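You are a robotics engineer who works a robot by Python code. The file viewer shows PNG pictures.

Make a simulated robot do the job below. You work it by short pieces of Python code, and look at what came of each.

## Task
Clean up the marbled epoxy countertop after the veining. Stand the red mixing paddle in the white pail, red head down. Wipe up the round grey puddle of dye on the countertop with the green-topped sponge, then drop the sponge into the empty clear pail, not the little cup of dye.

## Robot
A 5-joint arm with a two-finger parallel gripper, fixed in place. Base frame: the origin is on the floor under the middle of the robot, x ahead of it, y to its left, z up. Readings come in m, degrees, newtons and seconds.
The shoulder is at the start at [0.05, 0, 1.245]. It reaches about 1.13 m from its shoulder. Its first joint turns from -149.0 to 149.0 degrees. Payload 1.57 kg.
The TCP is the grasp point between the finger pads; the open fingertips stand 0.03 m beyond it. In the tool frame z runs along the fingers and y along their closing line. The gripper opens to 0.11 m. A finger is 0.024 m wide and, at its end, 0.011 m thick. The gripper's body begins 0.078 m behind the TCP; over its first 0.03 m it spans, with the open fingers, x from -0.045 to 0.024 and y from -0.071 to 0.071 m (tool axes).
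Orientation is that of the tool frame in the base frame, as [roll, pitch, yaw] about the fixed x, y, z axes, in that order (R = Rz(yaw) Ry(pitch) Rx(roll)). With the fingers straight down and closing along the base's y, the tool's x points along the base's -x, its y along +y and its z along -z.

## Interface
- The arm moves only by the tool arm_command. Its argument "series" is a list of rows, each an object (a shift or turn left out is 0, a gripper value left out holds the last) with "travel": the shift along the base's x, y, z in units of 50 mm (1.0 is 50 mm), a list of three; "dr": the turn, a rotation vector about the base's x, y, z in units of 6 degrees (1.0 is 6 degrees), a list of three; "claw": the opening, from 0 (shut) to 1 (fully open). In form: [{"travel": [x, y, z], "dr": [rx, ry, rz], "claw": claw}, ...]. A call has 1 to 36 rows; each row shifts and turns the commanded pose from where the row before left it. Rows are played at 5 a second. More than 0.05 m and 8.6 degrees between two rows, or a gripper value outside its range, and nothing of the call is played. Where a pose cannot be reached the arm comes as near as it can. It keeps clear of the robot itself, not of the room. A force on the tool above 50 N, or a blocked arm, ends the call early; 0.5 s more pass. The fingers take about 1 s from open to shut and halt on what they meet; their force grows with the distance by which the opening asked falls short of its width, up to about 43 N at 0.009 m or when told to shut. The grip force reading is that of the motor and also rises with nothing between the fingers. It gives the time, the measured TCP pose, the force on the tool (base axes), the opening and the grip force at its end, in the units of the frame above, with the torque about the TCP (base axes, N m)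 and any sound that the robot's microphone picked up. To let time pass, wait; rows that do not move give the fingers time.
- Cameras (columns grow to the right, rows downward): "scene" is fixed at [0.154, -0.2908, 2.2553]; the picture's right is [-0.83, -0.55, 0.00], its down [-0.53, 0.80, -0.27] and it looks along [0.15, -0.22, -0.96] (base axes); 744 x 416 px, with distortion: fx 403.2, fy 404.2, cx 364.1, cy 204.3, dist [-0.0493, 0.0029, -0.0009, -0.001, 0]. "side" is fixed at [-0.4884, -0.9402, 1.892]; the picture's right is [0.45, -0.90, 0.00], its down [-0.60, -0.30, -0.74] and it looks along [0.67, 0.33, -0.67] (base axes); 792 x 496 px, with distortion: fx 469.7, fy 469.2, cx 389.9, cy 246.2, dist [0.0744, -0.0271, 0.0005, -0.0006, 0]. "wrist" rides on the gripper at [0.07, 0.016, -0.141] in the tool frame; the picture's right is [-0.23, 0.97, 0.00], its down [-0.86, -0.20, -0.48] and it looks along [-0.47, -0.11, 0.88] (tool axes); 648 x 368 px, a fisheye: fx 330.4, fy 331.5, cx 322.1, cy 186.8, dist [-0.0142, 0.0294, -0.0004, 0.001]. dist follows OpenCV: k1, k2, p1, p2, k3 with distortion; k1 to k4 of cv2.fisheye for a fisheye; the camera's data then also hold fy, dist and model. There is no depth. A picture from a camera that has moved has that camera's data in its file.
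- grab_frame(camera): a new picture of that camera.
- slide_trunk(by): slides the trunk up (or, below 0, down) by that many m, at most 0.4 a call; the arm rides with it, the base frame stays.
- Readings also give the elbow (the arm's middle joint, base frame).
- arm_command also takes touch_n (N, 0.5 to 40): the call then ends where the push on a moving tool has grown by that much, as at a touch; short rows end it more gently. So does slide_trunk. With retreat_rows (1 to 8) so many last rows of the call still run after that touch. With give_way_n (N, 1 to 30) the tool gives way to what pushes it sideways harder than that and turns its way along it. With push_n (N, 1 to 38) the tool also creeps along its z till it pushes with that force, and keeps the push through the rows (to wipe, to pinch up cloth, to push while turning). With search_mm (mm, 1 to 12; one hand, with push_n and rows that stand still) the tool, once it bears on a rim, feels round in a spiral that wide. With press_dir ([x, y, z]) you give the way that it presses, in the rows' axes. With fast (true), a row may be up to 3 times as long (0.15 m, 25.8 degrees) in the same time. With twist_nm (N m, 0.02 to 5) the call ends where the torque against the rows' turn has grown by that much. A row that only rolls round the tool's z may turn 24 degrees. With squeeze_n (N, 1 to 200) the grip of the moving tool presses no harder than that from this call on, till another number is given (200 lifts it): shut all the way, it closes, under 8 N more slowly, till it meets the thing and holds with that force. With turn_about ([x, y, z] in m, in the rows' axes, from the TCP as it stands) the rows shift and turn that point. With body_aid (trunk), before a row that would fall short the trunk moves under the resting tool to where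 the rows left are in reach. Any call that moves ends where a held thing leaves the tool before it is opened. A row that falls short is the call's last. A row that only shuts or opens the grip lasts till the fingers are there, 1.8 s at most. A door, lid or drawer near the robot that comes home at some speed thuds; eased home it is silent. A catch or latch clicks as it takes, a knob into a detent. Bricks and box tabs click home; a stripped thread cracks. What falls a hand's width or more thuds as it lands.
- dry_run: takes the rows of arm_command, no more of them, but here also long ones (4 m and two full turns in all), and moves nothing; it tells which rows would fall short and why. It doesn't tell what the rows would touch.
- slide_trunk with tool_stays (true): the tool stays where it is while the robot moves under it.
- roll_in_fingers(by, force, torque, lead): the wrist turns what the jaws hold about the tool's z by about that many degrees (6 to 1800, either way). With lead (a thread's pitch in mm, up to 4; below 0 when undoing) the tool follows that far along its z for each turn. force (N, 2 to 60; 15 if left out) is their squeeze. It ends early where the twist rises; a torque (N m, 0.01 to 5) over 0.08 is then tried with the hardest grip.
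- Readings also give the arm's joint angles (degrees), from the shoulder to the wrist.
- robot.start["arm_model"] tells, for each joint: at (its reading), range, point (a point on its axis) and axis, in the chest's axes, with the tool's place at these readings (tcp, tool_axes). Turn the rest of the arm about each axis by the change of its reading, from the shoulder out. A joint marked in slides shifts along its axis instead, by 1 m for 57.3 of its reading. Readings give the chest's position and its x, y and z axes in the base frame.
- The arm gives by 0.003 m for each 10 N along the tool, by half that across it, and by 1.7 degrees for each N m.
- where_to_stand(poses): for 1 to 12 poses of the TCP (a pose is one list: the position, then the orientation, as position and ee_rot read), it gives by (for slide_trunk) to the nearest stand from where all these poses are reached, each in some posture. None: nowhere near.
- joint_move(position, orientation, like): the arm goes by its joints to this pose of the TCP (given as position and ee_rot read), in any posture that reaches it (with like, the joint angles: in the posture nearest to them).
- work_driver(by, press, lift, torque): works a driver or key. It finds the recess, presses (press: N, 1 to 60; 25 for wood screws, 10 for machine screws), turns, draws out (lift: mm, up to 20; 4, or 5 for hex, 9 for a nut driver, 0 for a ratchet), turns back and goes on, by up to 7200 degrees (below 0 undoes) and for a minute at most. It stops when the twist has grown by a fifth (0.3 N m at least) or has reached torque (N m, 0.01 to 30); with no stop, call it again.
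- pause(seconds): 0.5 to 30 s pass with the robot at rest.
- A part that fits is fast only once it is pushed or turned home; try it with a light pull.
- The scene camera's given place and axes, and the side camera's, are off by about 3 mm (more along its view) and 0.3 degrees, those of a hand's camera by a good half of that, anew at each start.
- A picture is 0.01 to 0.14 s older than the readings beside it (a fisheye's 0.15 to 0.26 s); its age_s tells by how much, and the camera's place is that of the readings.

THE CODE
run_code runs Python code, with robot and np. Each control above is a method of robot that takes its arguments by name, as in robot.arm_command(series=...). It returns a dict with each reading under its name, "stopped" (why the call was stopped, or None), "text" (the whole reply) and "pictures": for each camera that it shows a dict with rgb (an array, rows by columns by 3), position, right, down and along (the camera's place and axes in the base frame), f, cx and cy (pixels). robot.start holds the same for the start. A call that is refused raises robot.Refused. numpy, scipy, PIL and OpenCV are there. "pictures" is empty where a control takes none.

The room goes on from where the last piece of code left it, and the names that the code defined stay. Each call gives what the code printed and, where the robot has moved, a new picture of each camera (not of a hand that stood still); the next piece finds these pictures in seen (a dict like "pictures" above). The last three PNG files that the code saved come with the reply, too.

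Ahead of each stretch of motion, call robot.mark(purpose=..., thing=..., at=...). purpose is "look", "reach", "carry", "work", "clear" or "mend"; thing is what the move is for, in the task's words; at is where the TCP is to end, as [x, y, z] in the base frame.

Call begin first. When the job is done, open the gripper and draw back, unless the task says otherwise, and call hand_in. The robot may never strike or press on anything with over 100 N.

Request:
begin()

```text
The code runs in /workdir/runs/start0.
clock: 0.0
position: [0.7962, -0.1957, 1.0056]
ee_rot: [-180.0, -0.1, 180.0]
contact_force: [0.1, 0.1, 0.4]
wrist_torque: [-0.02, 0.01, -0.01]
finger_gap: 0.1098
finger_force: 0.0
joint angles: [14.7, 0.0, 0.0, 14.4, 0.0, -90.0, -14.7]
elbow: [0.6987, -0.1717, 1.244]
trunk travel left (down, up): [-0.74, 0.23]
chest position: [-0.0007, -0.001, 1.2452]
chest axes: [[1.0, 0.0, 0.0001], [0.0, 1.0, 0.0], [-0.0001, 0.0, 1.0]]
at 0 s; pictures: scene, wrist, side
```

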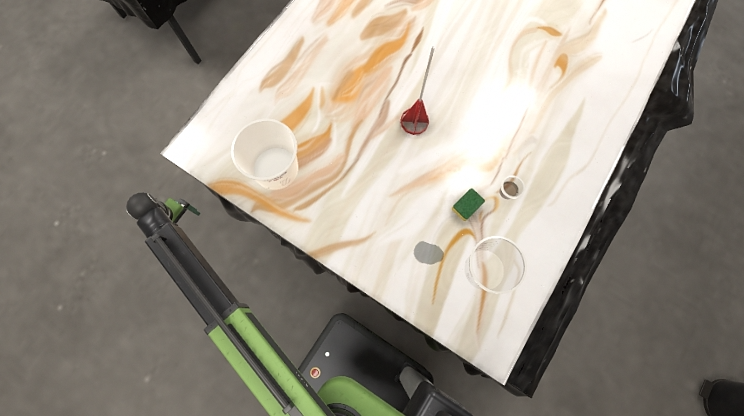

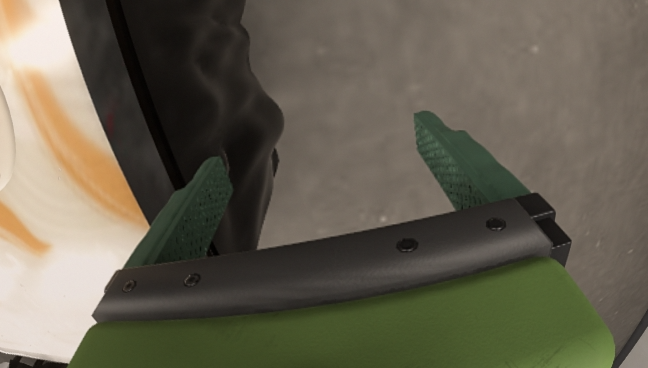

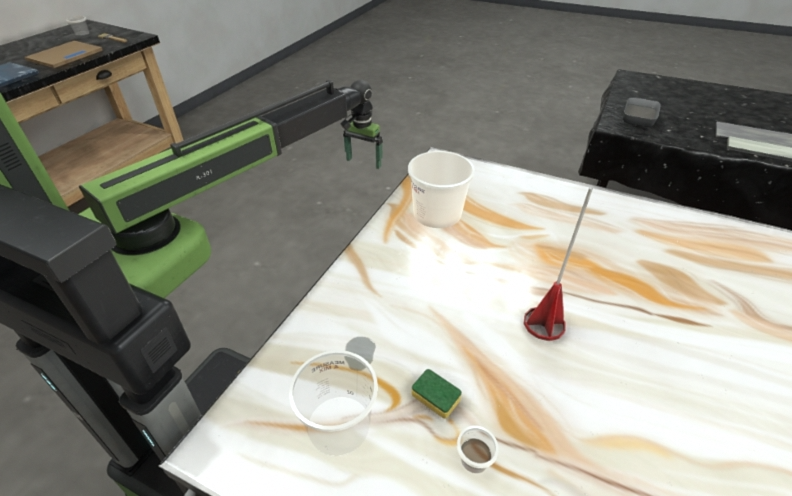

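```python
import pprint, cv2
from PIL import Image
s=robot.start
pprint.pprint({k:v for k,v in s.items() if k not in('pictures',)})
for c,p in s['pictures'].items():
    print(c,{k:v for k,v in p.items() if k!='rgb'})
def crop(p,box,sc,name):
    im=Image.fromarray(p['rgb']).crop(box); im=im.resize((im.width*sc,im.height*sc),Image.BICUBIC); im.save(name)
P=s['pictures']
crop(P['scene'],(360,30,560,310),4,'a.png')
crop(P['side'],(380,130,640,360),4,'b.png')
crop(P['side'],(270,310,530,496),4,'c.png')
```

```text
{'arm_model': {'at': [14.75, 0.0, 0.0, 14.39, -0.01, -90.0, -14.75],
               'axis': [[-0.0001, 0.0, -1.0],
                        [0.0, 0.0, 0.0],
                        [0.0, 0.0, 0.0],
                        [0.9671, -0.2546, -0.0001],
                        [0.9671, -0.2546, -0.0001],
                        [-0.2546, -0.9671, 0.0002],
                        [-0.0001, -0.0002, -1.0]],
               'point': [[0.0501, 0.0, -0.1099],
                         [0.0501, 0.0, 0.0001],
                         [0.4369, -0.1018, 0.0001],
                         [0.6991, -0.1708, 0.0001],
                         [0.6991, -0.1708, 0.0001],
                         [0.7958, -0.1963, 0.0001],
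                         [0.7958, -0.1963, -0.0649]],
               'range': [[-147.0, 147.0],
                         [0.0, 0.0],
                         [0.0, 0.0],
                         [0.0, 22.0],
                         [-164.0, 164.0],
                         [-115.0, 115.0],
                         [-172.0, 172.0]],
               'slides': [False, False, False, True, False, False, False],
               'tcp': [0.7958, -0.1963, -0.2379],
               'tool_axes': [[-1.0, 0.0, 0.0001],
                             [0.0, 1.0, -0.0002],
                             [-0.0001, -0.0002, -1.0]]},
 'chest axes': [[1.0, 0.0, 0.0001], [0.0, 1.0, 0.0], [-0.0001, 0.0, 1.0]],
 'chest position': [-0.0007, -0.001, 1.2452],
 'clock': 0.0,
 'contact_force': [0.1, 0.1, 0.4],
 'ee_rot': [-180.0, -0.1, 180.0],
 'elbow': [0.6987, -0.1717, 1.244],
 'finger_force': 0.0,
 'finger_gap': 0.1098,
 'joint angles': [14.7, 0.0, 0.0, 14.4, 0.0, -90.0, -14.7],
 'position': [0.7962, -0.1957, 1.0056],
 'stopped': None,
 'text': 'clock: 0.0\n'
         'position: [0.7962, -0.1957, 1.0056]\n'
         'ee_rot: [-180.0, -0.1, 180.0]\n'
         'contact_force: [0.1, 0.1, 0.4]\n'
         'wrist_torque: [-0.02, 0.01, -0.01]\n'
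         'finger_gap: 0.1098\n'
         'finger_force: 0.0\n'
         'joint angles: [14.7, 0.0, 0.0, 14.4, 0.0, -90.0, -14.7]\n'
         'elbow: [0.6987, -0.1717, 1.244]\n'
         'trunk travel left (down, up): [-0.74, 0.23]\n'
         'chest position: [-0.0007, -0.001, 1.2452]\n'
         'chest axes: [[1.0, 0.0, 0.0001], [0.0, 1.0, 0.0], [-0.0001, 0.0, '
         '1.0]]',
 'trunk travel left (down, up)': [-0.74, 0.23],
 'wrist_torque': [-0.02, 0.01, -0.01]}
scene {'position': array([ 0.154 , -0.2908,  2.2553]), 'right': array([-0.8342, -0.5515,  0.    ]), 'down': array([-0.5313,  0.8037, -0.2678]), 'along': array([ 0.1477, -0.2234, -0.9635]), 'f': 403.2, 'cx': 364.1, 'cy': 204.3, 'fy': 404.2, 'dist': array([-0.0493,  0.0029, -0.0009, -0.001 ,  0.    ]), 'model': 'radial', 'age_s': 0.097}
wrist {'position': array([ 0.7262, -0.1792,  1.1475]), 'right': array([ 2.258e-01,  9.741e-01, -8.000e-04]), 'down': array([ 0.8552, -0.1979,  0.4791]), 'along': array([ 0.4665, -0.1089, -0.8778]), 'f': 330.4, 'cx': 322.1, 'cy': 186.8, 'fy': 331.5, 'dist': array([-0.0142,  0.0294, -0.0004,  0.001 ]), 'model': 'fisheye', 'age_s': 0.182}
side {'position': array([-0.4884, -0.9402,  1.892 ]), 'right': array([ 0.4453, -0.8954,  0.    ]), 'down': array([-0.5982, -0.2975, -0.7441]), 'along': array([ 0.6662,  0.3314, -0.6681]), 'f': 469.7, 'cx': 389.9, 'cy': 246.2, 'fy': 469.2, 'dist': array([ 0.0744, -0.0271,  0.0005, -0.0006,  0.    ]), 'model': 'radial', 'age_s': 0.056}
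at 0 s; pictures: a.png, b.png, c.png
```

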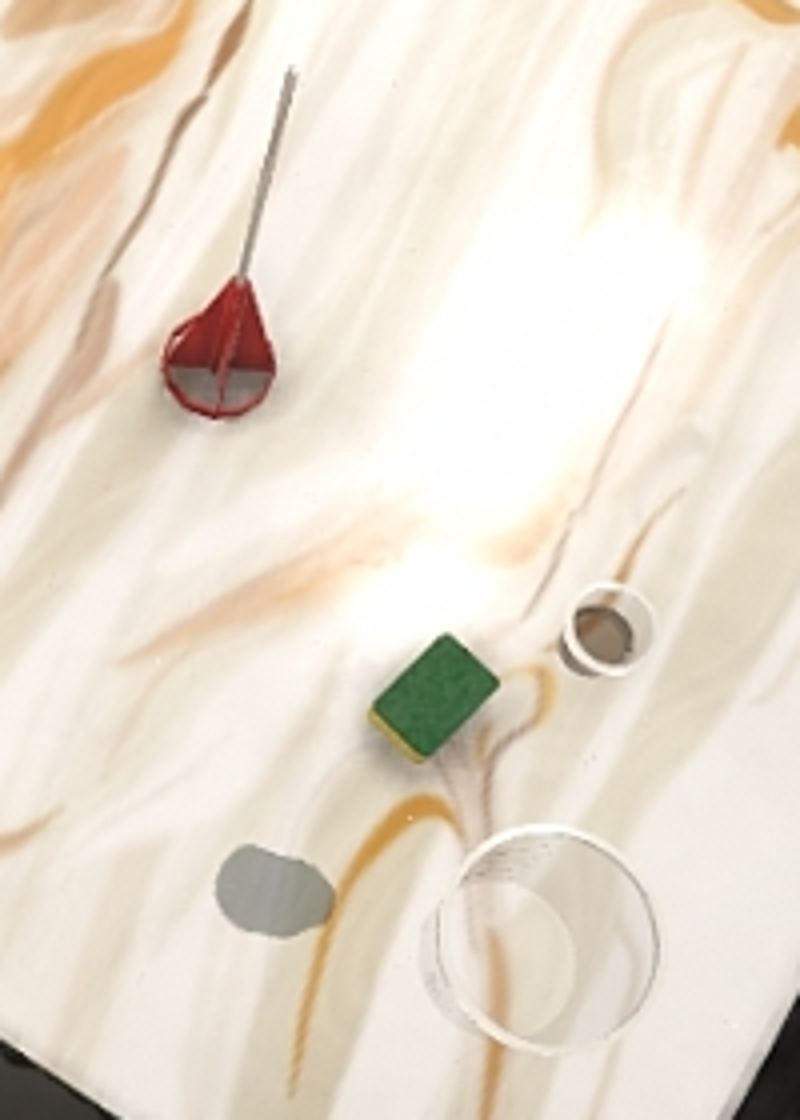

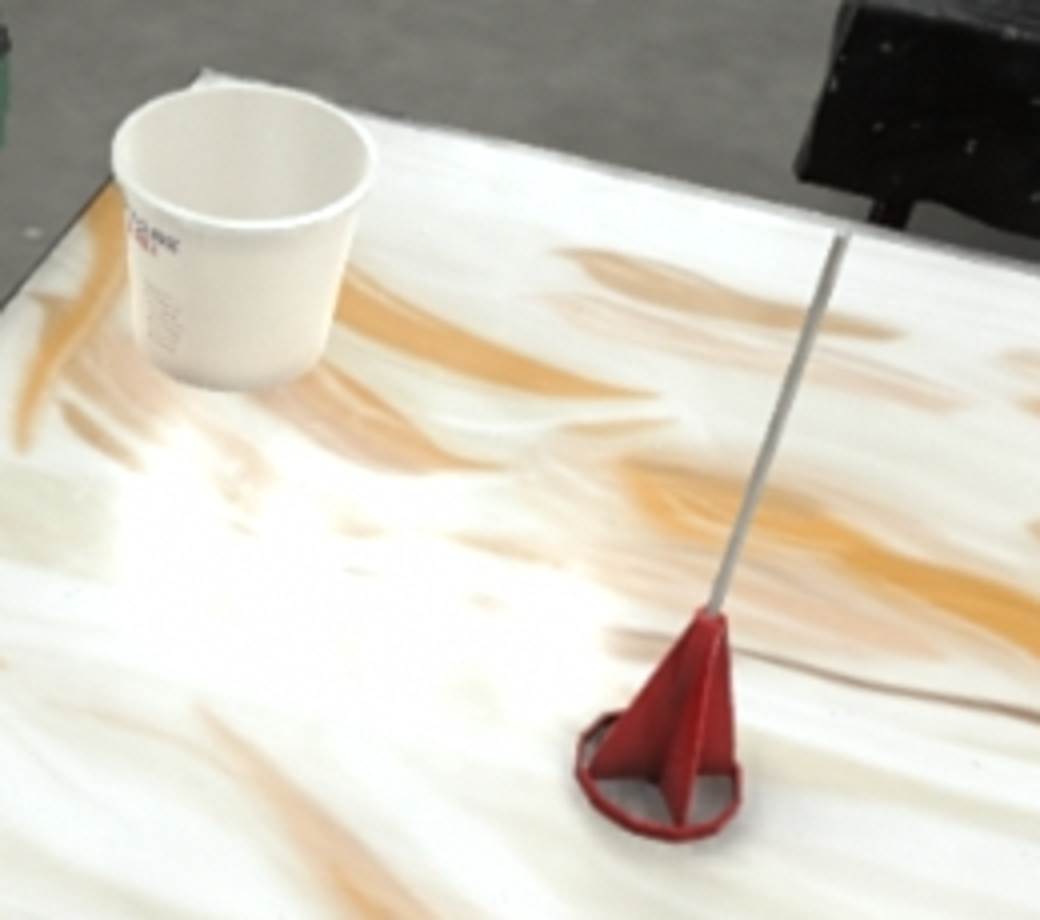

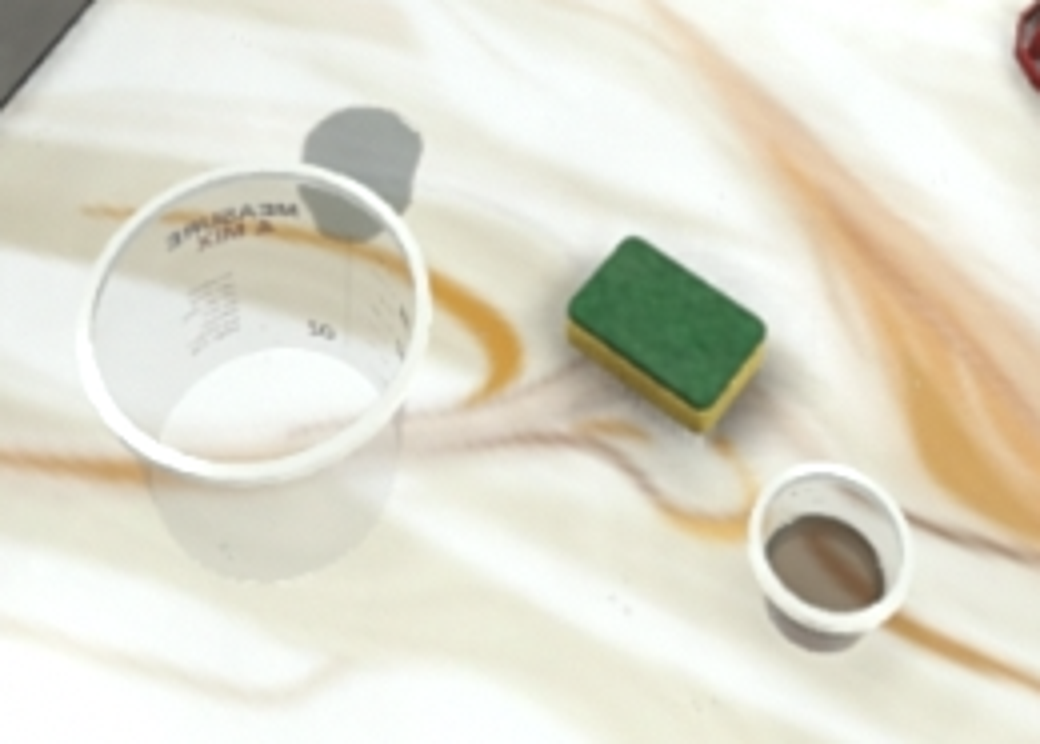

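```python
from scipy.optimize import least_squares
from scipy.spatial.transform import Rotation as Rot
def K(p): return np.array([[p['f'],0,p['cx']],[0,p['fy'],p['cy']],[0,0,1]])
def Rm(p): return np.array([p['right'],p['down'],p['along']])
def ray(p,uv):
    a=np.array(uv,float).reshape(1,1,2)
    if p['model']=='fisheye': n=cv2.fisheye.undistortPoints(a,K(p),np.array(p['dist']).reshape(4,1))
    else: n=cv2.undistortPoints(a,K(p),np.array(p['dist']))
    d=Rm(p).T@np.array([*n.ravel(),1]); return d/np.linalg.norm(d)
def proj(p,X):
    X=np.array(X,float).reshape(-1,3); c=(X-p['position'])@Rm(p).T
    if p['model']=='fisheye': u,_=cv2.fisheye.projectPoints(c.reshape(-1,1,3),np.zeros(3),np.zeros(3),K(p),np.array(p['dist']).reshape(4,1))
    else: u,_=cv2.projectPoints(c,np.zeros(3),np.zeros(3),K(p),np.array(p['dist']))
    return u.reshape(-1,2)
def tri(*obs):
    A=np.zeros((3,3));b=np.zeros(3)
    for p,uv in obs:
        d=ray(p,uv);M=np.eye(3)-np.outer(d,d);A+=M;b+=M@p['position']
    X=np.linalg.solve(A,b)
    return X.round(4),[round(float(np.linalg.norm(proj(p,X)[0]-uv)),2) for p,uv in obs]
def onz(p,uv,z):
    d=ray(p,uv);return p['position']+d*(z-p['position'][2])/d[2]
def cc(box,sc): return lambda x,y:(box[0]+(x+.5)/sc-.5,box[1]+(y+.5)/sc-.5)
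A=cc((360,30),4);B=cc((380,130),4);C=cc((270,310),4)
S=P['scene'];D=P['side']
print('top',tri((S,A(292,69)),(D,B(843,236))))
print('neck',tri((S,A(241,280)),(D,B(713,613))))
print('base',tri((S,A(220,366)),(D,B(659,773))))
print('sponge',tri((S,A(447,631)),(D,C(770,325))),tri((S,A(501,683)),(D,C(702,411))),tri((S,A(424,760)),(D,C(565,311))),tri((S,A(370,706)),(D,C(632,233))))
print('puddle',tri((S,A(274,891)),(D,C(361,172))))
print('clear rim',tri((S,A(549,938)),(D,C(255,323))))
print('cup rim',tri((S,A(610,628)),(D,C(830,547))))
print('corner',tri((S,(161,153)),(D,(431,148))),tri((S,(504,385)),(D,(161,465))))
crop(S,(210,100,330,210),8,'a.png')
crop(D,(390,135,490,240),8,'b.png')
crop(S,(400,165,540,305),7,'c.png')
```

```text
top (array([ 0.3759, -0.9516,  1.3554]), [1.24, 1.68])
neck (array([ 0.3742, -0.9521,  1.0895]), [0.8, 1.09])
base (array([ 0.3733, -0.9518,  0.9427]), [0.49, 0.65])
sponge (array([ 0.0812, -0.8349,  0.9696]), [0.7, 1.04]) (array([ 0.0201, -0.8204,  0.9673]), [1.02, 1.57]) (array([ 0.0421, -0.7301,  0.9633]), [0.57, 0.82]) (array([ 0.1028, -0.7443,  0.9658]), [0.59, 0.81])
puddle (array([ 0.0882, -0.5745,  0.9359]), [0.69, 0.91])
clear rim (array([-0.0932, -0.6253,  1.0757]), [1.08, 1.62])
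cup rim (array([-0.0304, -0.9033,  0.9908]), [0.82, 1.37])
corner (array([ 1.0624, -0.3533,  0.9354]), [0.75, 0.63]) (array([-0.3155, -0.3545,  0.9442]), [0.28, 0.46])
at 0 s; pictures: a.png, b.png, c.png
```

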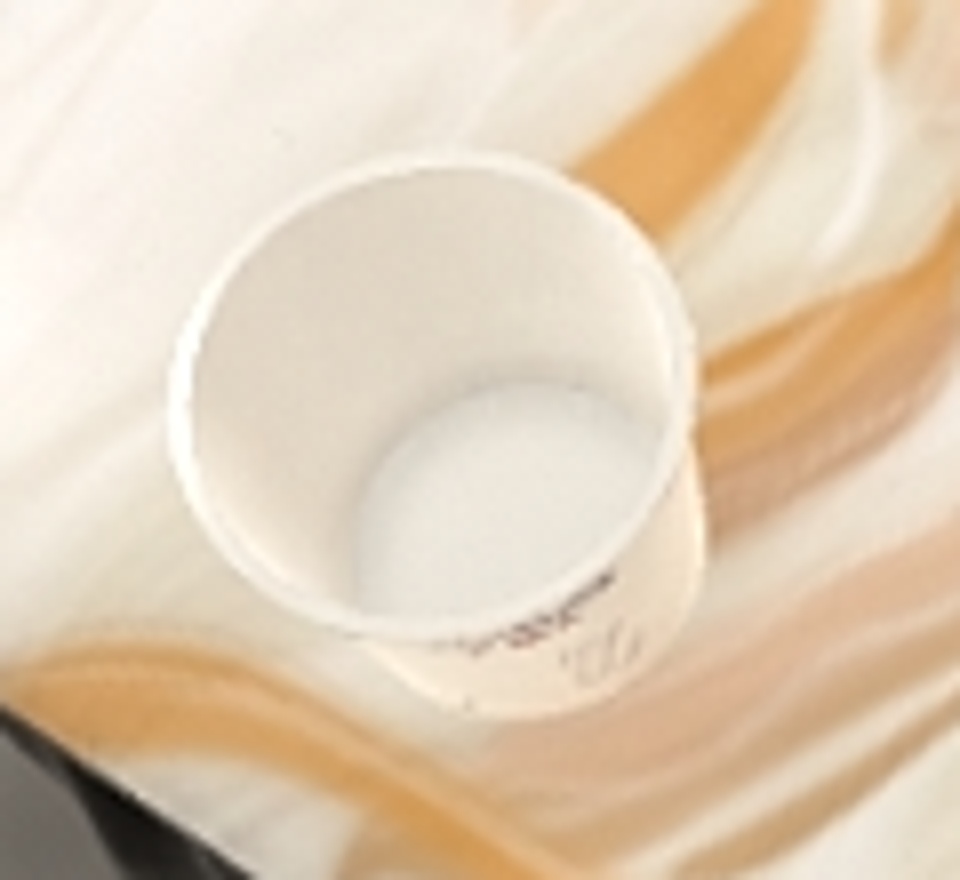

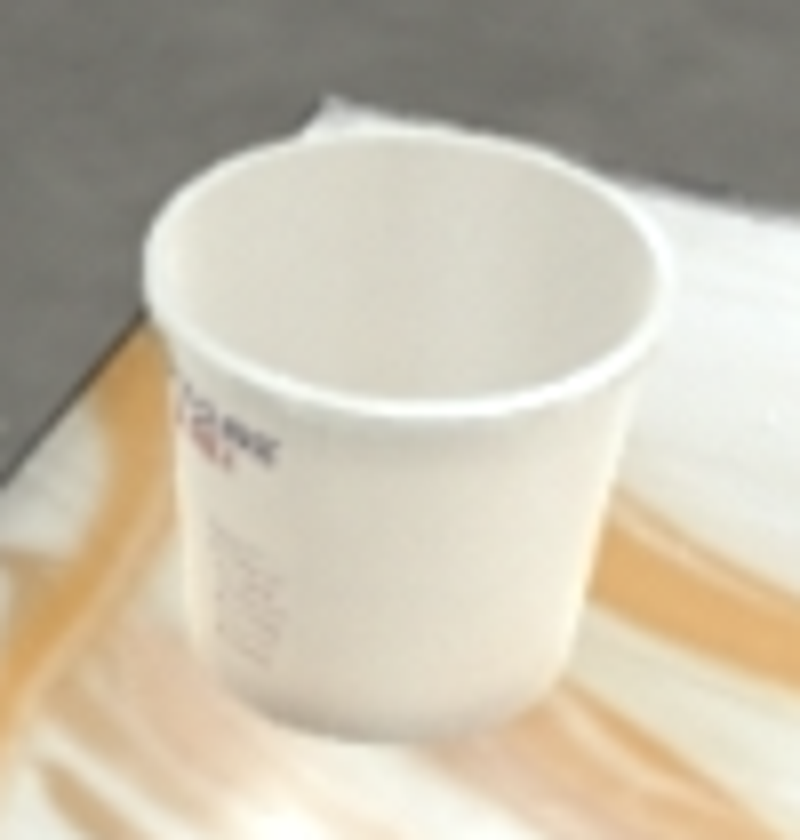

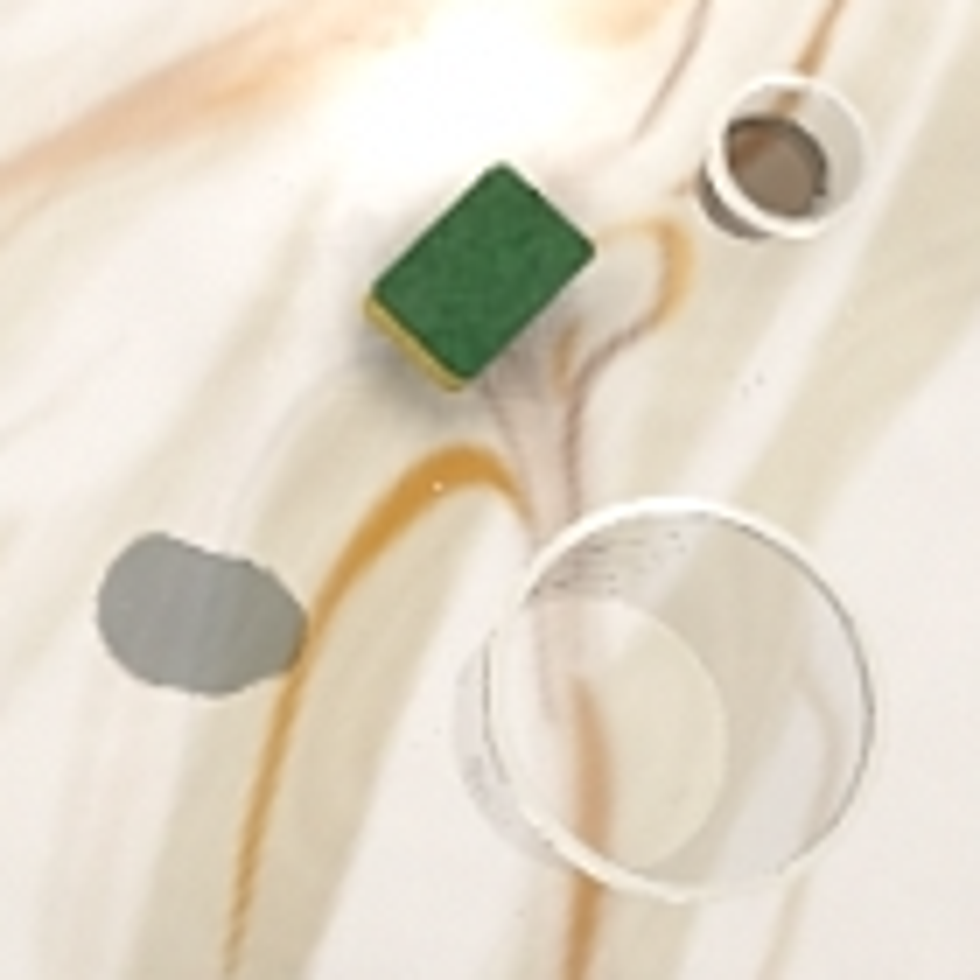

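```python
def fitcircle(obs,x0):
    def res(x):
        r=[]
        for p,uv in obs:
            X=onz(p,uv,x[2]); r.append(np.hypot(X[0]-x[0],X[1]-x[1])-x[3])
        return r
    o=least_squares(res,x0);return o.x.round(4),np.abs(o.fun).max().round(4)
a=cc((210,100),8);b=cc((390,135),8);c=cc((400,165),7)
print('white',fitcircle([(S,a(*q)) for q in [(168,410),(450,148),(698,380),(420,645),(235,245),(630,220),(240,570),(610,560)]]+[(D,b(*q)) for q in [(143,270),(400,122),(676,280),(420,422),(220,375),(600,378),(220,165),(590,170)]],[.65,-.5,1.1,.1]))
print('clear',fitcircle([(S,c(*q)) for q in [(670,494),(884,710),(690,905),(476,690),(535,555),(830,560),(545,850)]]+[(D,C(*q)) for q in [(76,340),(270,160),(433,305),(240,486),(130,215),(385,200),(385,420),(120,440)]],[-.09,-.62,1.07,.09]))
print('cup',fitcircle([(S,c(*q)) for q in [(790,70),(873,155),(790,241),(706,155)]]+[(D,C(*q)) for q in [(748,540),(825,462),(913,550),(835,634)]],[-.03,-.9,1.0,.04]))
print('ring',fitcircle([(S,A(*q)) for q in [(162,365),(220,419),(278,370),(178,404),(263,403),(178,327)]]+[(D,B(*q)) for q in [(575,760),(675,842),(743,785),(610,712),(600,815),(725,828)]],[.37,-.95,.94,.05]))
pud=np.array([onz(S,c(*q),.935) for q in [(96,610),(115,560),(155,532),(210,552),(260,563),(305,620),(295,665),(260,683),(215,697),(160,688),(115,660)]]);print(pud.round(3))
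print('white base',[onz(S,a(*q),.935).round(3) for q in [(520,720),(705,540),(650,660),(400,680)]],[onz(D,b(*q),.935).round(3) for q in [(380,745),(220,690),(550,690)]])
def R2e(R): return Rot.from_matrix(R).as_euler('xyz',degrees=True)
def Rtool(az,pitch,roll=0):
    # az: arm azimuth, pitch: degrees below level
    R0=np.diag([-1.,1,-1])
    return Rot.from_euler('z',az,degrees=True).as_matrix()@Rot.from_euler('y',-(90-pitch),degrees=True).as_matrix()@R0@Rot.from_euler('z',roll,degrees=True).as_matrix()
def azr(p): return np.degrees(np.arctan2(p[1]+.001,p[0]-.0494)),np.hypot(p[0]-.0494,p[1]+.001)
print(azr([.375,-.952]),azr([.06,-.78]),azr([.088,-.575]),azr([-.093,-.625]))
```

```text
white (array([ 0.6843, -0.5326,  1.1095,  0.1022]), np.float64(0.0053))
clear (array([-0.092 , -0.6241,  1.0837,  0.086 ]), np.float64(0.0038))
cup (array([-0.0311, -0.903 ,  0.993 ,  0.0409]), np.float64(0.0042))
ring (array([ 0.3738, -0.9513,  0.941 ,  0.0524]), np.float64(0.0041))
[[ 0.132 -0.551  0.935]
 [ 0.137 -0.577  0.935]
 [ 0.128 -0.598  0.935]
 [ 0.101 -0.605  0.935]
 [ 0.079 -0.613  0.935]
 [ 0.047 -0.602  0.935]
 [ 0.04  -0.581  0.935]
 [ 0.049 -0.564  0.935]
 [ 0.064 -0.547  0.935]
 [ 0.087 -0.537  0.935]
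 [ 0.112 -0.536  0.935]]
white base [array([ 0.642, -0.471,  0.935]), array([ 0.624, -0.581,  0.935]), array([ 0.611, -0.524,  0.935]), array([ 0.697, -0.457,  0.935])] [array([ 0.612, -0.561,  0.935]), array([ 0.616, -0.489,  0.935]), array([ 0.675, -0.609,  0.935])]
(np.float64(-71.10000409669219), np.float64(1.0051946876103155)) (np.float64(-89.22041362880125), np.float64(0.7790721147621702)) (np.float64(-86.15280086054482), np.float64(0.5752964105572014)) (np.float64(-102.85505455459985), np.float64(0.6400419986219654))
at 0 s; pictures: none, as the robot has not moved
```

```python
O=np.array([.0494,-.001]);L=.238
def pose(az,rw,zw,pitch,roll=0):
    R=Rtool(az,pitch,roll);a_=np.radians(az)
    w=np.array([O[0]+rw*np.cos(a_),O[1]+rw*np.sin(a_),zw]);return w+L*R[:,2],R
def rows_from(poses,p0,R0,claws=None):
    rows=[]
    for i,(p,R) in enumerate(poses):
        r={'travel':((p-p0)/.05).tolist(),'dr':(Rot.from_matrix(R@R0.T).as_rotvec(degrees=True)/6).tolist()}
        if claws is not None and claws[i] is not None: r['claw']=float(claws[i])
        rows.append(r);p0,R0=p,R
    return rows
def cur(r): return np.array(r['position']),Rot.from_euler('xyz',r['ee_rot'],degrees=True).as_matrix()
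def mx(rows): return max(np.linalg.norm(r['travel'])*.05 for r in rows),max(np.linalg.norm(r['dr'])*6 for r in rows)
p0,R0=cur(s)
print(pose(-14.7,.771,1.2436,90,-14.7),R0)
print(robot.dry_run(series=[{'travel':[0,0,1]}]*5)['text'])
print(robot.dry_run(series=[{'travel':[0,0,-.2]}]*12)['text'])
ss=lambda t:(lambda u:u*u*(3-2*u))(np.clip(t,0,1))
N=26;ps=[]
for i in range(1,N+1):
    t=i/N
    ps.append(pose(-14.7+(-71.1+14.7)*ss((t-.1)/.9),.771+(.655-.771)*ss(t/.8),1.2436+(1.235-1.2436)*ss(t),90-90*ss(t/.68),-14.7*(1-ss(t))))
rows=rows_from(ps,p0,R0);print(mx(rows))
for p,R in ps: print(p.round(3),round(np.hypot(p[0]-.684,p[1]+.533),3))
print(robot.dry_run(series=rows)['text'])
```

```text
(array([ 0.79516344, -0.19664738,  1.0056    ]), array([[-1.00000000e+00, -8.31784822e-18,  0.00000000e+00],
       [ 8.31784822e-18,  1.00000000e+00,  0.00000000e+00],
       [ 0.00000000e+00,  0.00000000e+00, -1.00000000e+00]])) [[-9.99998477e-01  1.22250939e-16 -1.74532837e-03]
 [ 1.22464493e-16  1.00000000e+00 -1.22250939e-16]
 [ 1.74532837e-03 -1.22464493e-16 -9.99998477e-01]]
would fall short: row 1, 2, 3, 4, 5 (row 1: the arm can't take that pose from this posture; short by 0.051 m and 0.0 degrees; no clear posture reaches the last pose from here; with body_aid the robot looks for a place from which the rows are in reach)
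would fall short: row 1, 2, 3, 4, 5, 6, 7, 8, 9, 10, 11, 12 (row 1: the arm can't take that pose from this posture; short by 0.01 m and 0.0 degrees; no clear posture reaches the last pose from here; with body_aid the robot looks for a place from which the rows are in reach)
(np.float64(0.061747020852282175), np.float64(8.378722815690374))
[ 0.798 -0.197  1.006] 0.354
[ 0.805 -0.199  1.006] 0.355
[ 0.816 -0.203  1.007] 0.356
[ 0.829 -0.214  1.01 ] 0.35
[ 0.842 -0.234  1.016] 0.338
[ 0.853 -0.261  1.025] 0.32
[ 0.861 -0.295  1.038] 0.296
[ 0.865 -0.336  1.056] 0.267
[ 0.862 -0.381  1.077] 0.234
[ 0.851 -0.428  1.1  ] 0.197
[ 0.833 -0.477  1.125] 0.159
[ 0.806 -0.525  1.151] 0.123
[ 0.773 -0.571  1.175] 0.097
[ 0.734 -0.613  1.197] 0.095
[ 0.691 -0.652  1.215] 0.119
[ 0.645 -0.687  1.228] 0.158
[ 0.599 -0.717  1.236] 0.203
[ 0.554 -0.745  1.237] 0.248
[ 0.511 -0.768  1.237] 0.292
[ 0.471 -0.789  1.236] 0.333
[ 0.434 -0.807  1.236] 0.371
[ 0.402 -0.821  1.236] 0.403
[ 0.376 -0.832  1.235] 0.429
[ 0.356 -0.84   1.235] 0.449
[ 0.343 -0.844  1.235] 0.462
[ 0.339 -0.846  1.235] 0.466
would fall short: row 9, 10, 15, 16, 17, 18, 19, 20, 21, 22, 23, 24, 25, 26 (row 9: the arm can't take that pose from this posture; short by 0.012 m and 2.0 degrees; no clear posture reaches the last pose from here; with body_aid the robot looks for a place from which the rows are in reach)
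at 0 s; pictures: scene, wrist, side
```

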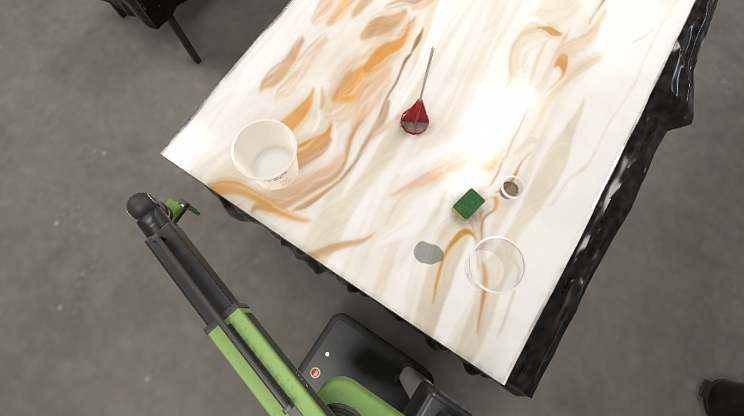

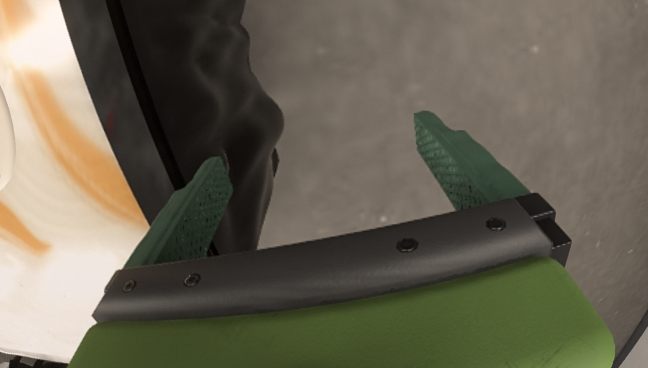

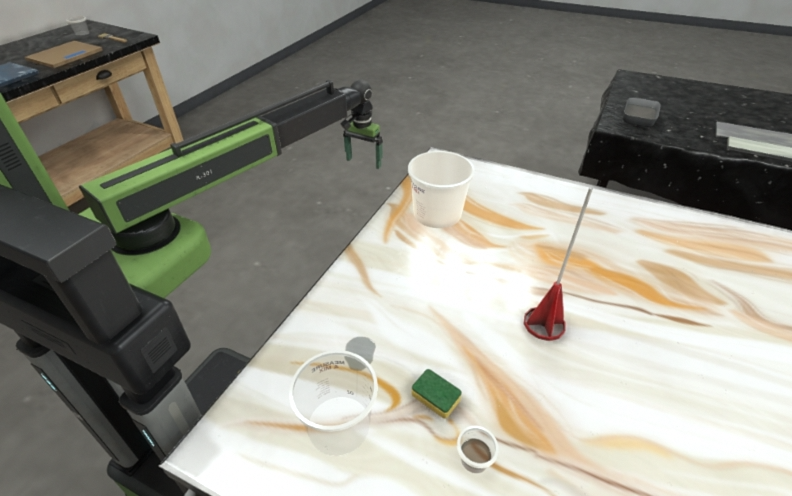

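```python
crop(D,(320,70,410,180),9,'a.png');crop(S,(115,180,215,260),9,'b.png')
print((proj(D,P['wrist']['position'])-[320,70]+.5)*9,(proj(D,p0)-[320,70]+.5)*9,(proj(D,[p0+[0,.06,-.03],p0+[0,-.06,-.03]])-[320,70]+.5)*9)
print((proj(S,[p0+[0,.06,-.03],p0+[0,-.06,-.03],p0+[0,0,.238]])-[115,180]+.5)*9)
ZW=1.2436
N=32;ps=[]
for i in range(1,N+1):
    t=i/N
    ps.append(pose(-14.7+(-71.1+14.7)*ss((t-.15)/.85),.772+(.665-.772)*ss(t/.6),ZW,90-85*ss(t/.52),-14.7*(1-ss(t))))
rows=rows_from(ps,p0,R0,[1-.45*ss(i/N) for i in range(1,N+1)]);print(mx(rows))
for p,R in ps: print(p.round(3),round(np.hypot(p[0]-.684,p[1]+.533),3),(p+R@[.07,.016,-.141]).round(3))
print(robot.dry_run(series=rows)['text'])
```

```text
[[250.30380841 503.96211189]] [[396.86451547 764.83095528]] [[270.95185782 794.6372873 ]
 [531.38147505 865.86231387]]
[[521.21622016 573.42992187]
 [731.77212953 303.86175458]
 [238.14579137 243.25690058]]
(np.float64(0.04898678995680523), np.float64(7.878183717997669))
[ 0.799 -0.198  1.006] 0.355 [ 0.727 -0.181  1.146]
[ 0.807 -0.2    1.006] 0.355 [ 0.729 -0.181  1.143]
[ 0.819 -0.203  1.008] 0.357 [ 0.732 -0.182  1.138]
[ 0.834 -0.207  1.011] 0.359 [ 0.736 -0.183  1.133]
[ 0.851 -0.212  1.018] 0.362 [ 0.742 -0.184  1.129]
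[ 0.869 -0.221  1.028] 0.363 [ 0.748 -0.189  1.125]
[ 0.884 -0.236  1.043] 0.358 [ 0.753 -0.199  1.123]
[ 0.896 -0.258  1.061] 0.348 [ 0.757 -0.215  1.123]
[ 0.903 -0.284  1.083] 0.332 [ 0.759 -0.235  1.125]
[ 0.905 -0.314  1.108] 0.311 [ 0.758 -0.258  1.129]
[ 0.899 -0.347  1.133] 0.284 [ 0.754 -0.285  1.135]
[ 0.888 -0.382  1.158] 0.253 [ 0.746 -0.314  1.142]
[ 0.87  -0.419  1.18 ] 0.218 [ 0.734 -0.345  1.149]
[ 0.847 -0.456  1.199] 0.18 [ 0.718 -0.376  1.155]
[ 0.82  -0.493  1.213] 0.142 [ 0.698 -0.408  1.16 ]
[ 0.79  -0.53   1.221] 0.106 [ 0.674 -0.438  1.163]
[ 0.758 -0.566  1.223] 0.081 [ 0.648 -0.468  1.164]
[ 0.724 -0.601  1.223] 0.079 [ 0.62  -0.497  1.164]
[ 0.69  -0.636  1.223] 0.103 [ 0.592 -0.526  1.164]
[ 0.655 -0.67   1.223] 0.14 [ 0.564 -0.554  1.164]
[ 0.618 -0.701  1.223] 0.18 [ 0.535 -0.58   1.164]
[ 0.582 -0.729  1.223] 0.221 [ 0.505 -0.604  1.165]
[ 0.545 -0.755  1.223] 0.262 [ 0.475 -0.625  1.165]
[ 0.51  -0.777  1.223] 0.3 [ 0.446 -0.644  1.165]
[ 0.475 -0.796  1.223] 0.336 [ 0.418 -0.66   1.165]
[ 0.444 -0.812  1.223] 0.368 [ 0.393 -0.674  1.165]
[ 0.415 -0.826  1.223] 0.397 [ 0.369 -0.686  1.165]
[ 0.39  -0.836  1.223] 0.422 [ 0.349 -0.695  1.165]
[ 0.37  -0.844  1.223] 0.442 [ 0.332 -0.702  1.165]
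[ 0.355 -0.85   1.223] 0.457 [ 0.32  -0.707  1.165]
[ 0.345 -0.853  1.223] 0.466 [ 0.312 -0.71   1.165]
[ 0.342 -0.854  1.223] 0.47 [ 0.309 -0.711  1.165]
every row is in reach
at 0 s; pictures: scene, wrist, side, a.png, b.png
```

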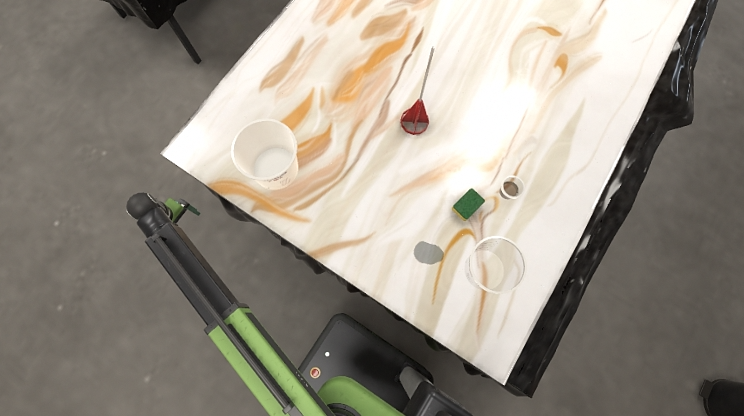

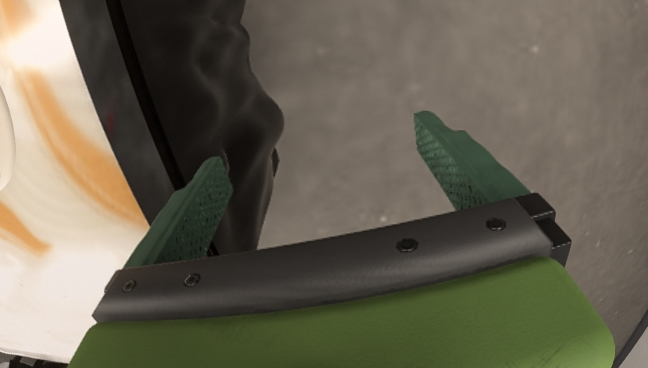

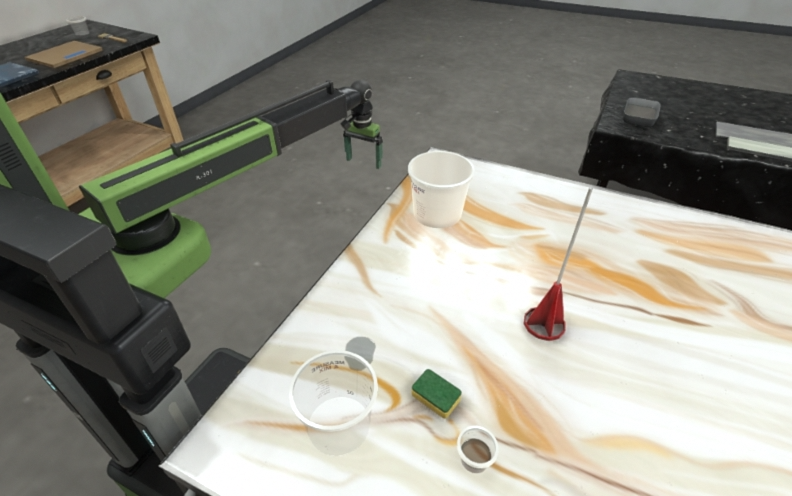

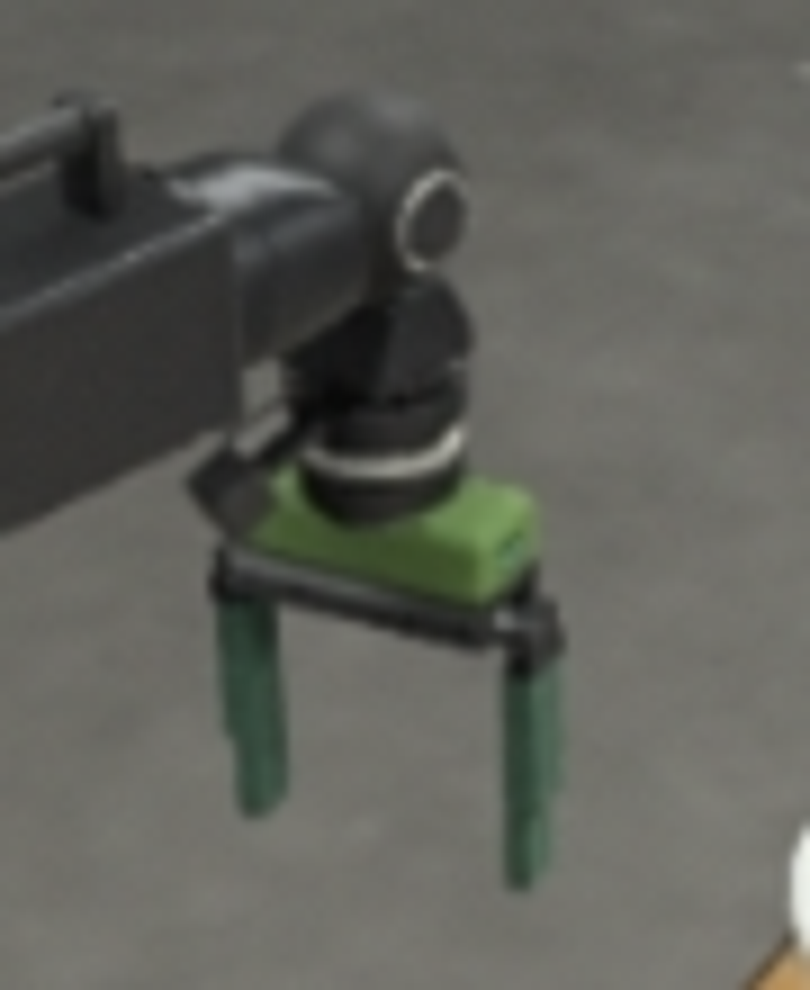

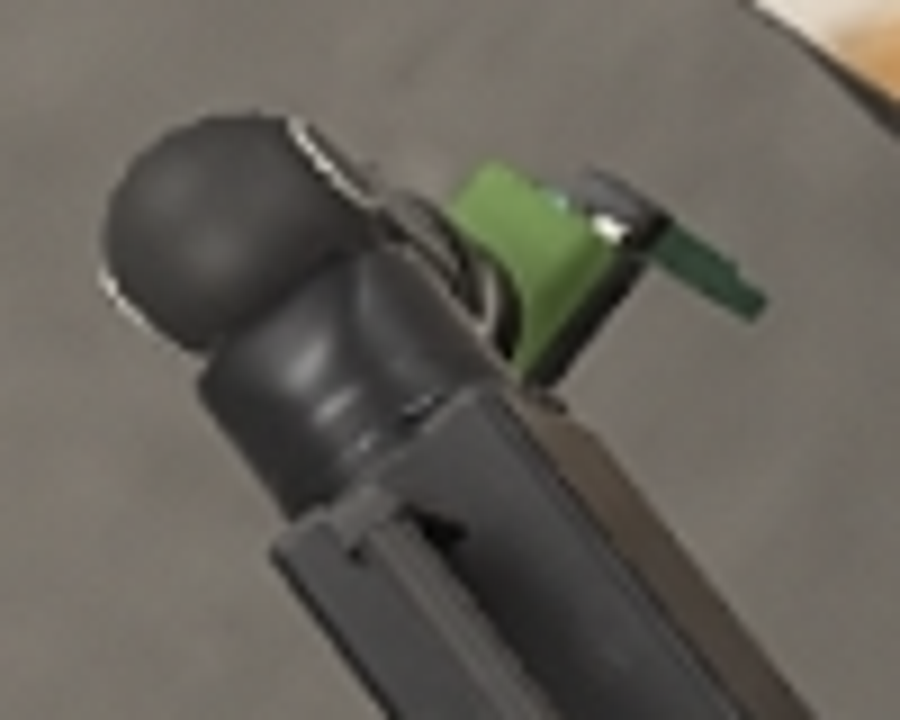

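```python
N=33;ps=[]
for i in range(1,N+1):
    t=i/N
    ps.append(pose(-14.7+(-71.1+14.7)*ss((t-.15)/.85),.772+(.69-.772)*ss(t/.6),ZW,90-85*ss(t/.52),-14.7*(1-ss(t))))
rows=rows_from(ps,p0,R0,[1-.45*ss(i/N) for i in range(1,N+1)]);print(mx(rows))
robot.mark(purpose='reach',thing='red mixing paddle',at=[.375,-.952,1.223])
r=robot.arm_command(series=rows);print(r['text'])
```

```text
(np.float64(0.048803950955079306), np.float64(7.6235534834004195))
clock: 5.0
position: [0.6285, -0.7217, 1.2255]
ee_rot: [-137.3, 83.9, 171.8]
contact_force: [1.0, 1.4, 0.4]
wrist_torque: [-0.03, 0.01, 0.01]
finger_gap: 0.0728
finger_force: 0.1
joint angles: [51.4, 0.0, 0.0, 9.7, 4.6, -4.5, -8.7]
elbow: [0.4224, -0.4608, 1.2421]
out of reach, approached as far as the arm can: row 22 (row 22: the arm can't take that pose from this posture; short by 0.012 m and 1.0 degrees)
joints allow a turn about the tool's z of: [190.0, -170.0]
trunk travel left (down, up): [-0.74, 0.23]
chest position: [-0.0008, -0.0011, 1.2449]
chest axes: [[1.0, 0.0, 0.0002], [0.0, 1.0, 0.0001], [-0.0002, -0.0001, 1.0]]
at 5 s; pictures: scene, wrist, side
```

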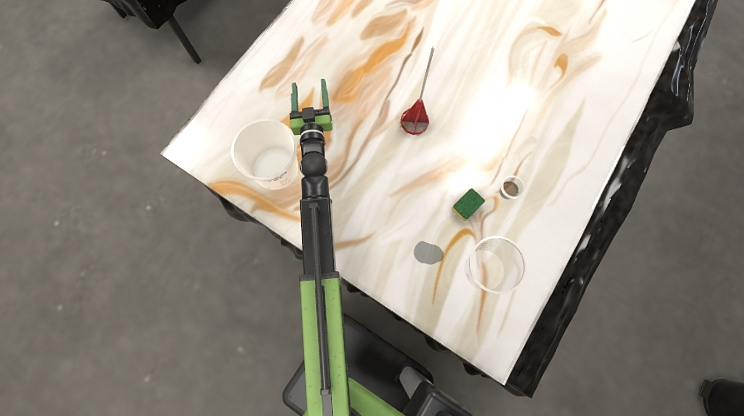

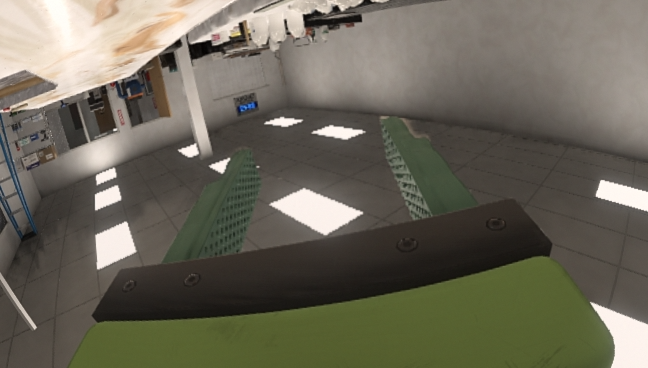

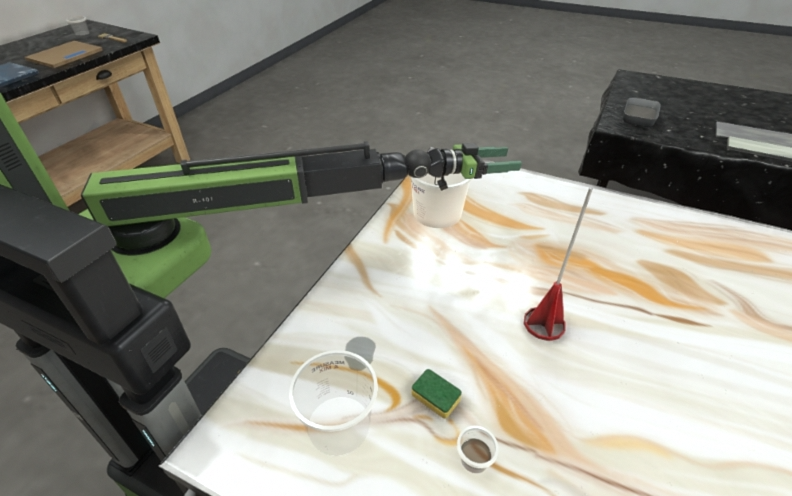

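```python
def state(r):
    p,R=cur(r);w=p-L*R[:,2];az,rw=azr(w);pitch=np.degrees(np.arctan2(-R[2,2],R[0,2]*np.cos(np.radians(az))+R[1,2]*np.sin(np.radians(az))))
    d=Rot.from_matrix(Rtool(az,pitch).T@R).as_rotvec(degrees=True)
    return np.array([az,rw,w[2],pitch,d[2]]),d[:2]
q0,e=state(r);print(q0,e)
p0,R0=cur(r)
def seg(qa,qb,N,f=ss): return [pose(*(np.array(qa)+(np.array(qb)-qa)*f(i/N))) for i in range(1,N+1)]
for pit in (5,8,10):
  for N in (11,14):
    q1=[-71.1,.69,q0[2],pit,0];q2=[-71.1,1.005-L*np.cos(np.radians(pit)),q0[2],pit,0];q3=[-39.95,.828-L*np.cos(np.radians(pit)),q0[2],pit,0]
    rows=rows_from(seg(q0,q1,N)+seg(q1,q2,3)+seg(q2,q3,19),p0,R0)
    print(pit,N,mx(rows),robot.dry_run(series=rows)['text'])
```

```text
[-51.27082072   0.68726322   1.24408661   4.4791052   -4.1615169 ] [-0.20791307 -0.00755392]
5 11 (np.float64(0.04357041688212521), np.float64(2.8015479789027102)) would fall short: row 5 (row 5: the arm can't take that pose from this posture; short by 0.04 m and 3.0 degrees; no clear posture reaches the last pose from here; with body_aid the robot looks for a place from which the rows are in reach)
5 14 (np.float64(0.041795912907700516), np.float64(2.456939787140985)) would fall short: row 5, 26 (row 5: the arm can't take that pose from this posture; short by 0.019 m and 1.0 degrees; no clear posture reaches the last pose from here; with body_aid the robot looks for a place from which the rows are in reach)
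8 11 (np.float64(0.04358504208908529), np.float64(2.8552396162058766)) would fall short: row 5, 25 (row 5: the arm can't take that pose from this posture; short by 0.03 m and 2.0 degrees; no clear posture reaches the last pose from here; with body_aid the robot looks for a place from which the rows are in reach)
8 14 (np.float64(0.04179591290770045), np.float64(2.4569397871409846)) would fall short: row 5 (row 5: the arm can't take that pose from this posture; short by 0.019 m and 1.0 degrees; no clear posture reaches the last pose from here; with body_aid the robot looks for a place from which the rows are in reach)
10 11 (np.float64(0.04362665474907854), np.float64(2.922267039047349)) would fall short: row 5, 25 (row 5: the arm can't take that pose from this posture; short by 0.04 m and 3.0 degrees; no clear posture reaches the last pose from here; with body_aid the robot looks for a place from which the rows are in reach)
10 14 (np.float64(0.041795912907700364), np.float64(2.4569397871409833)) would fall short: row 5, 26 (row 5: the arm can't take that pose from this posture; short by 0.019 m and 1.0 degrees; no clear posture reaches the last pose from here; with body_aid the robot looks for a place from which the rows are in reach)
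at 5 s; pictures: scene, wrist, side
```

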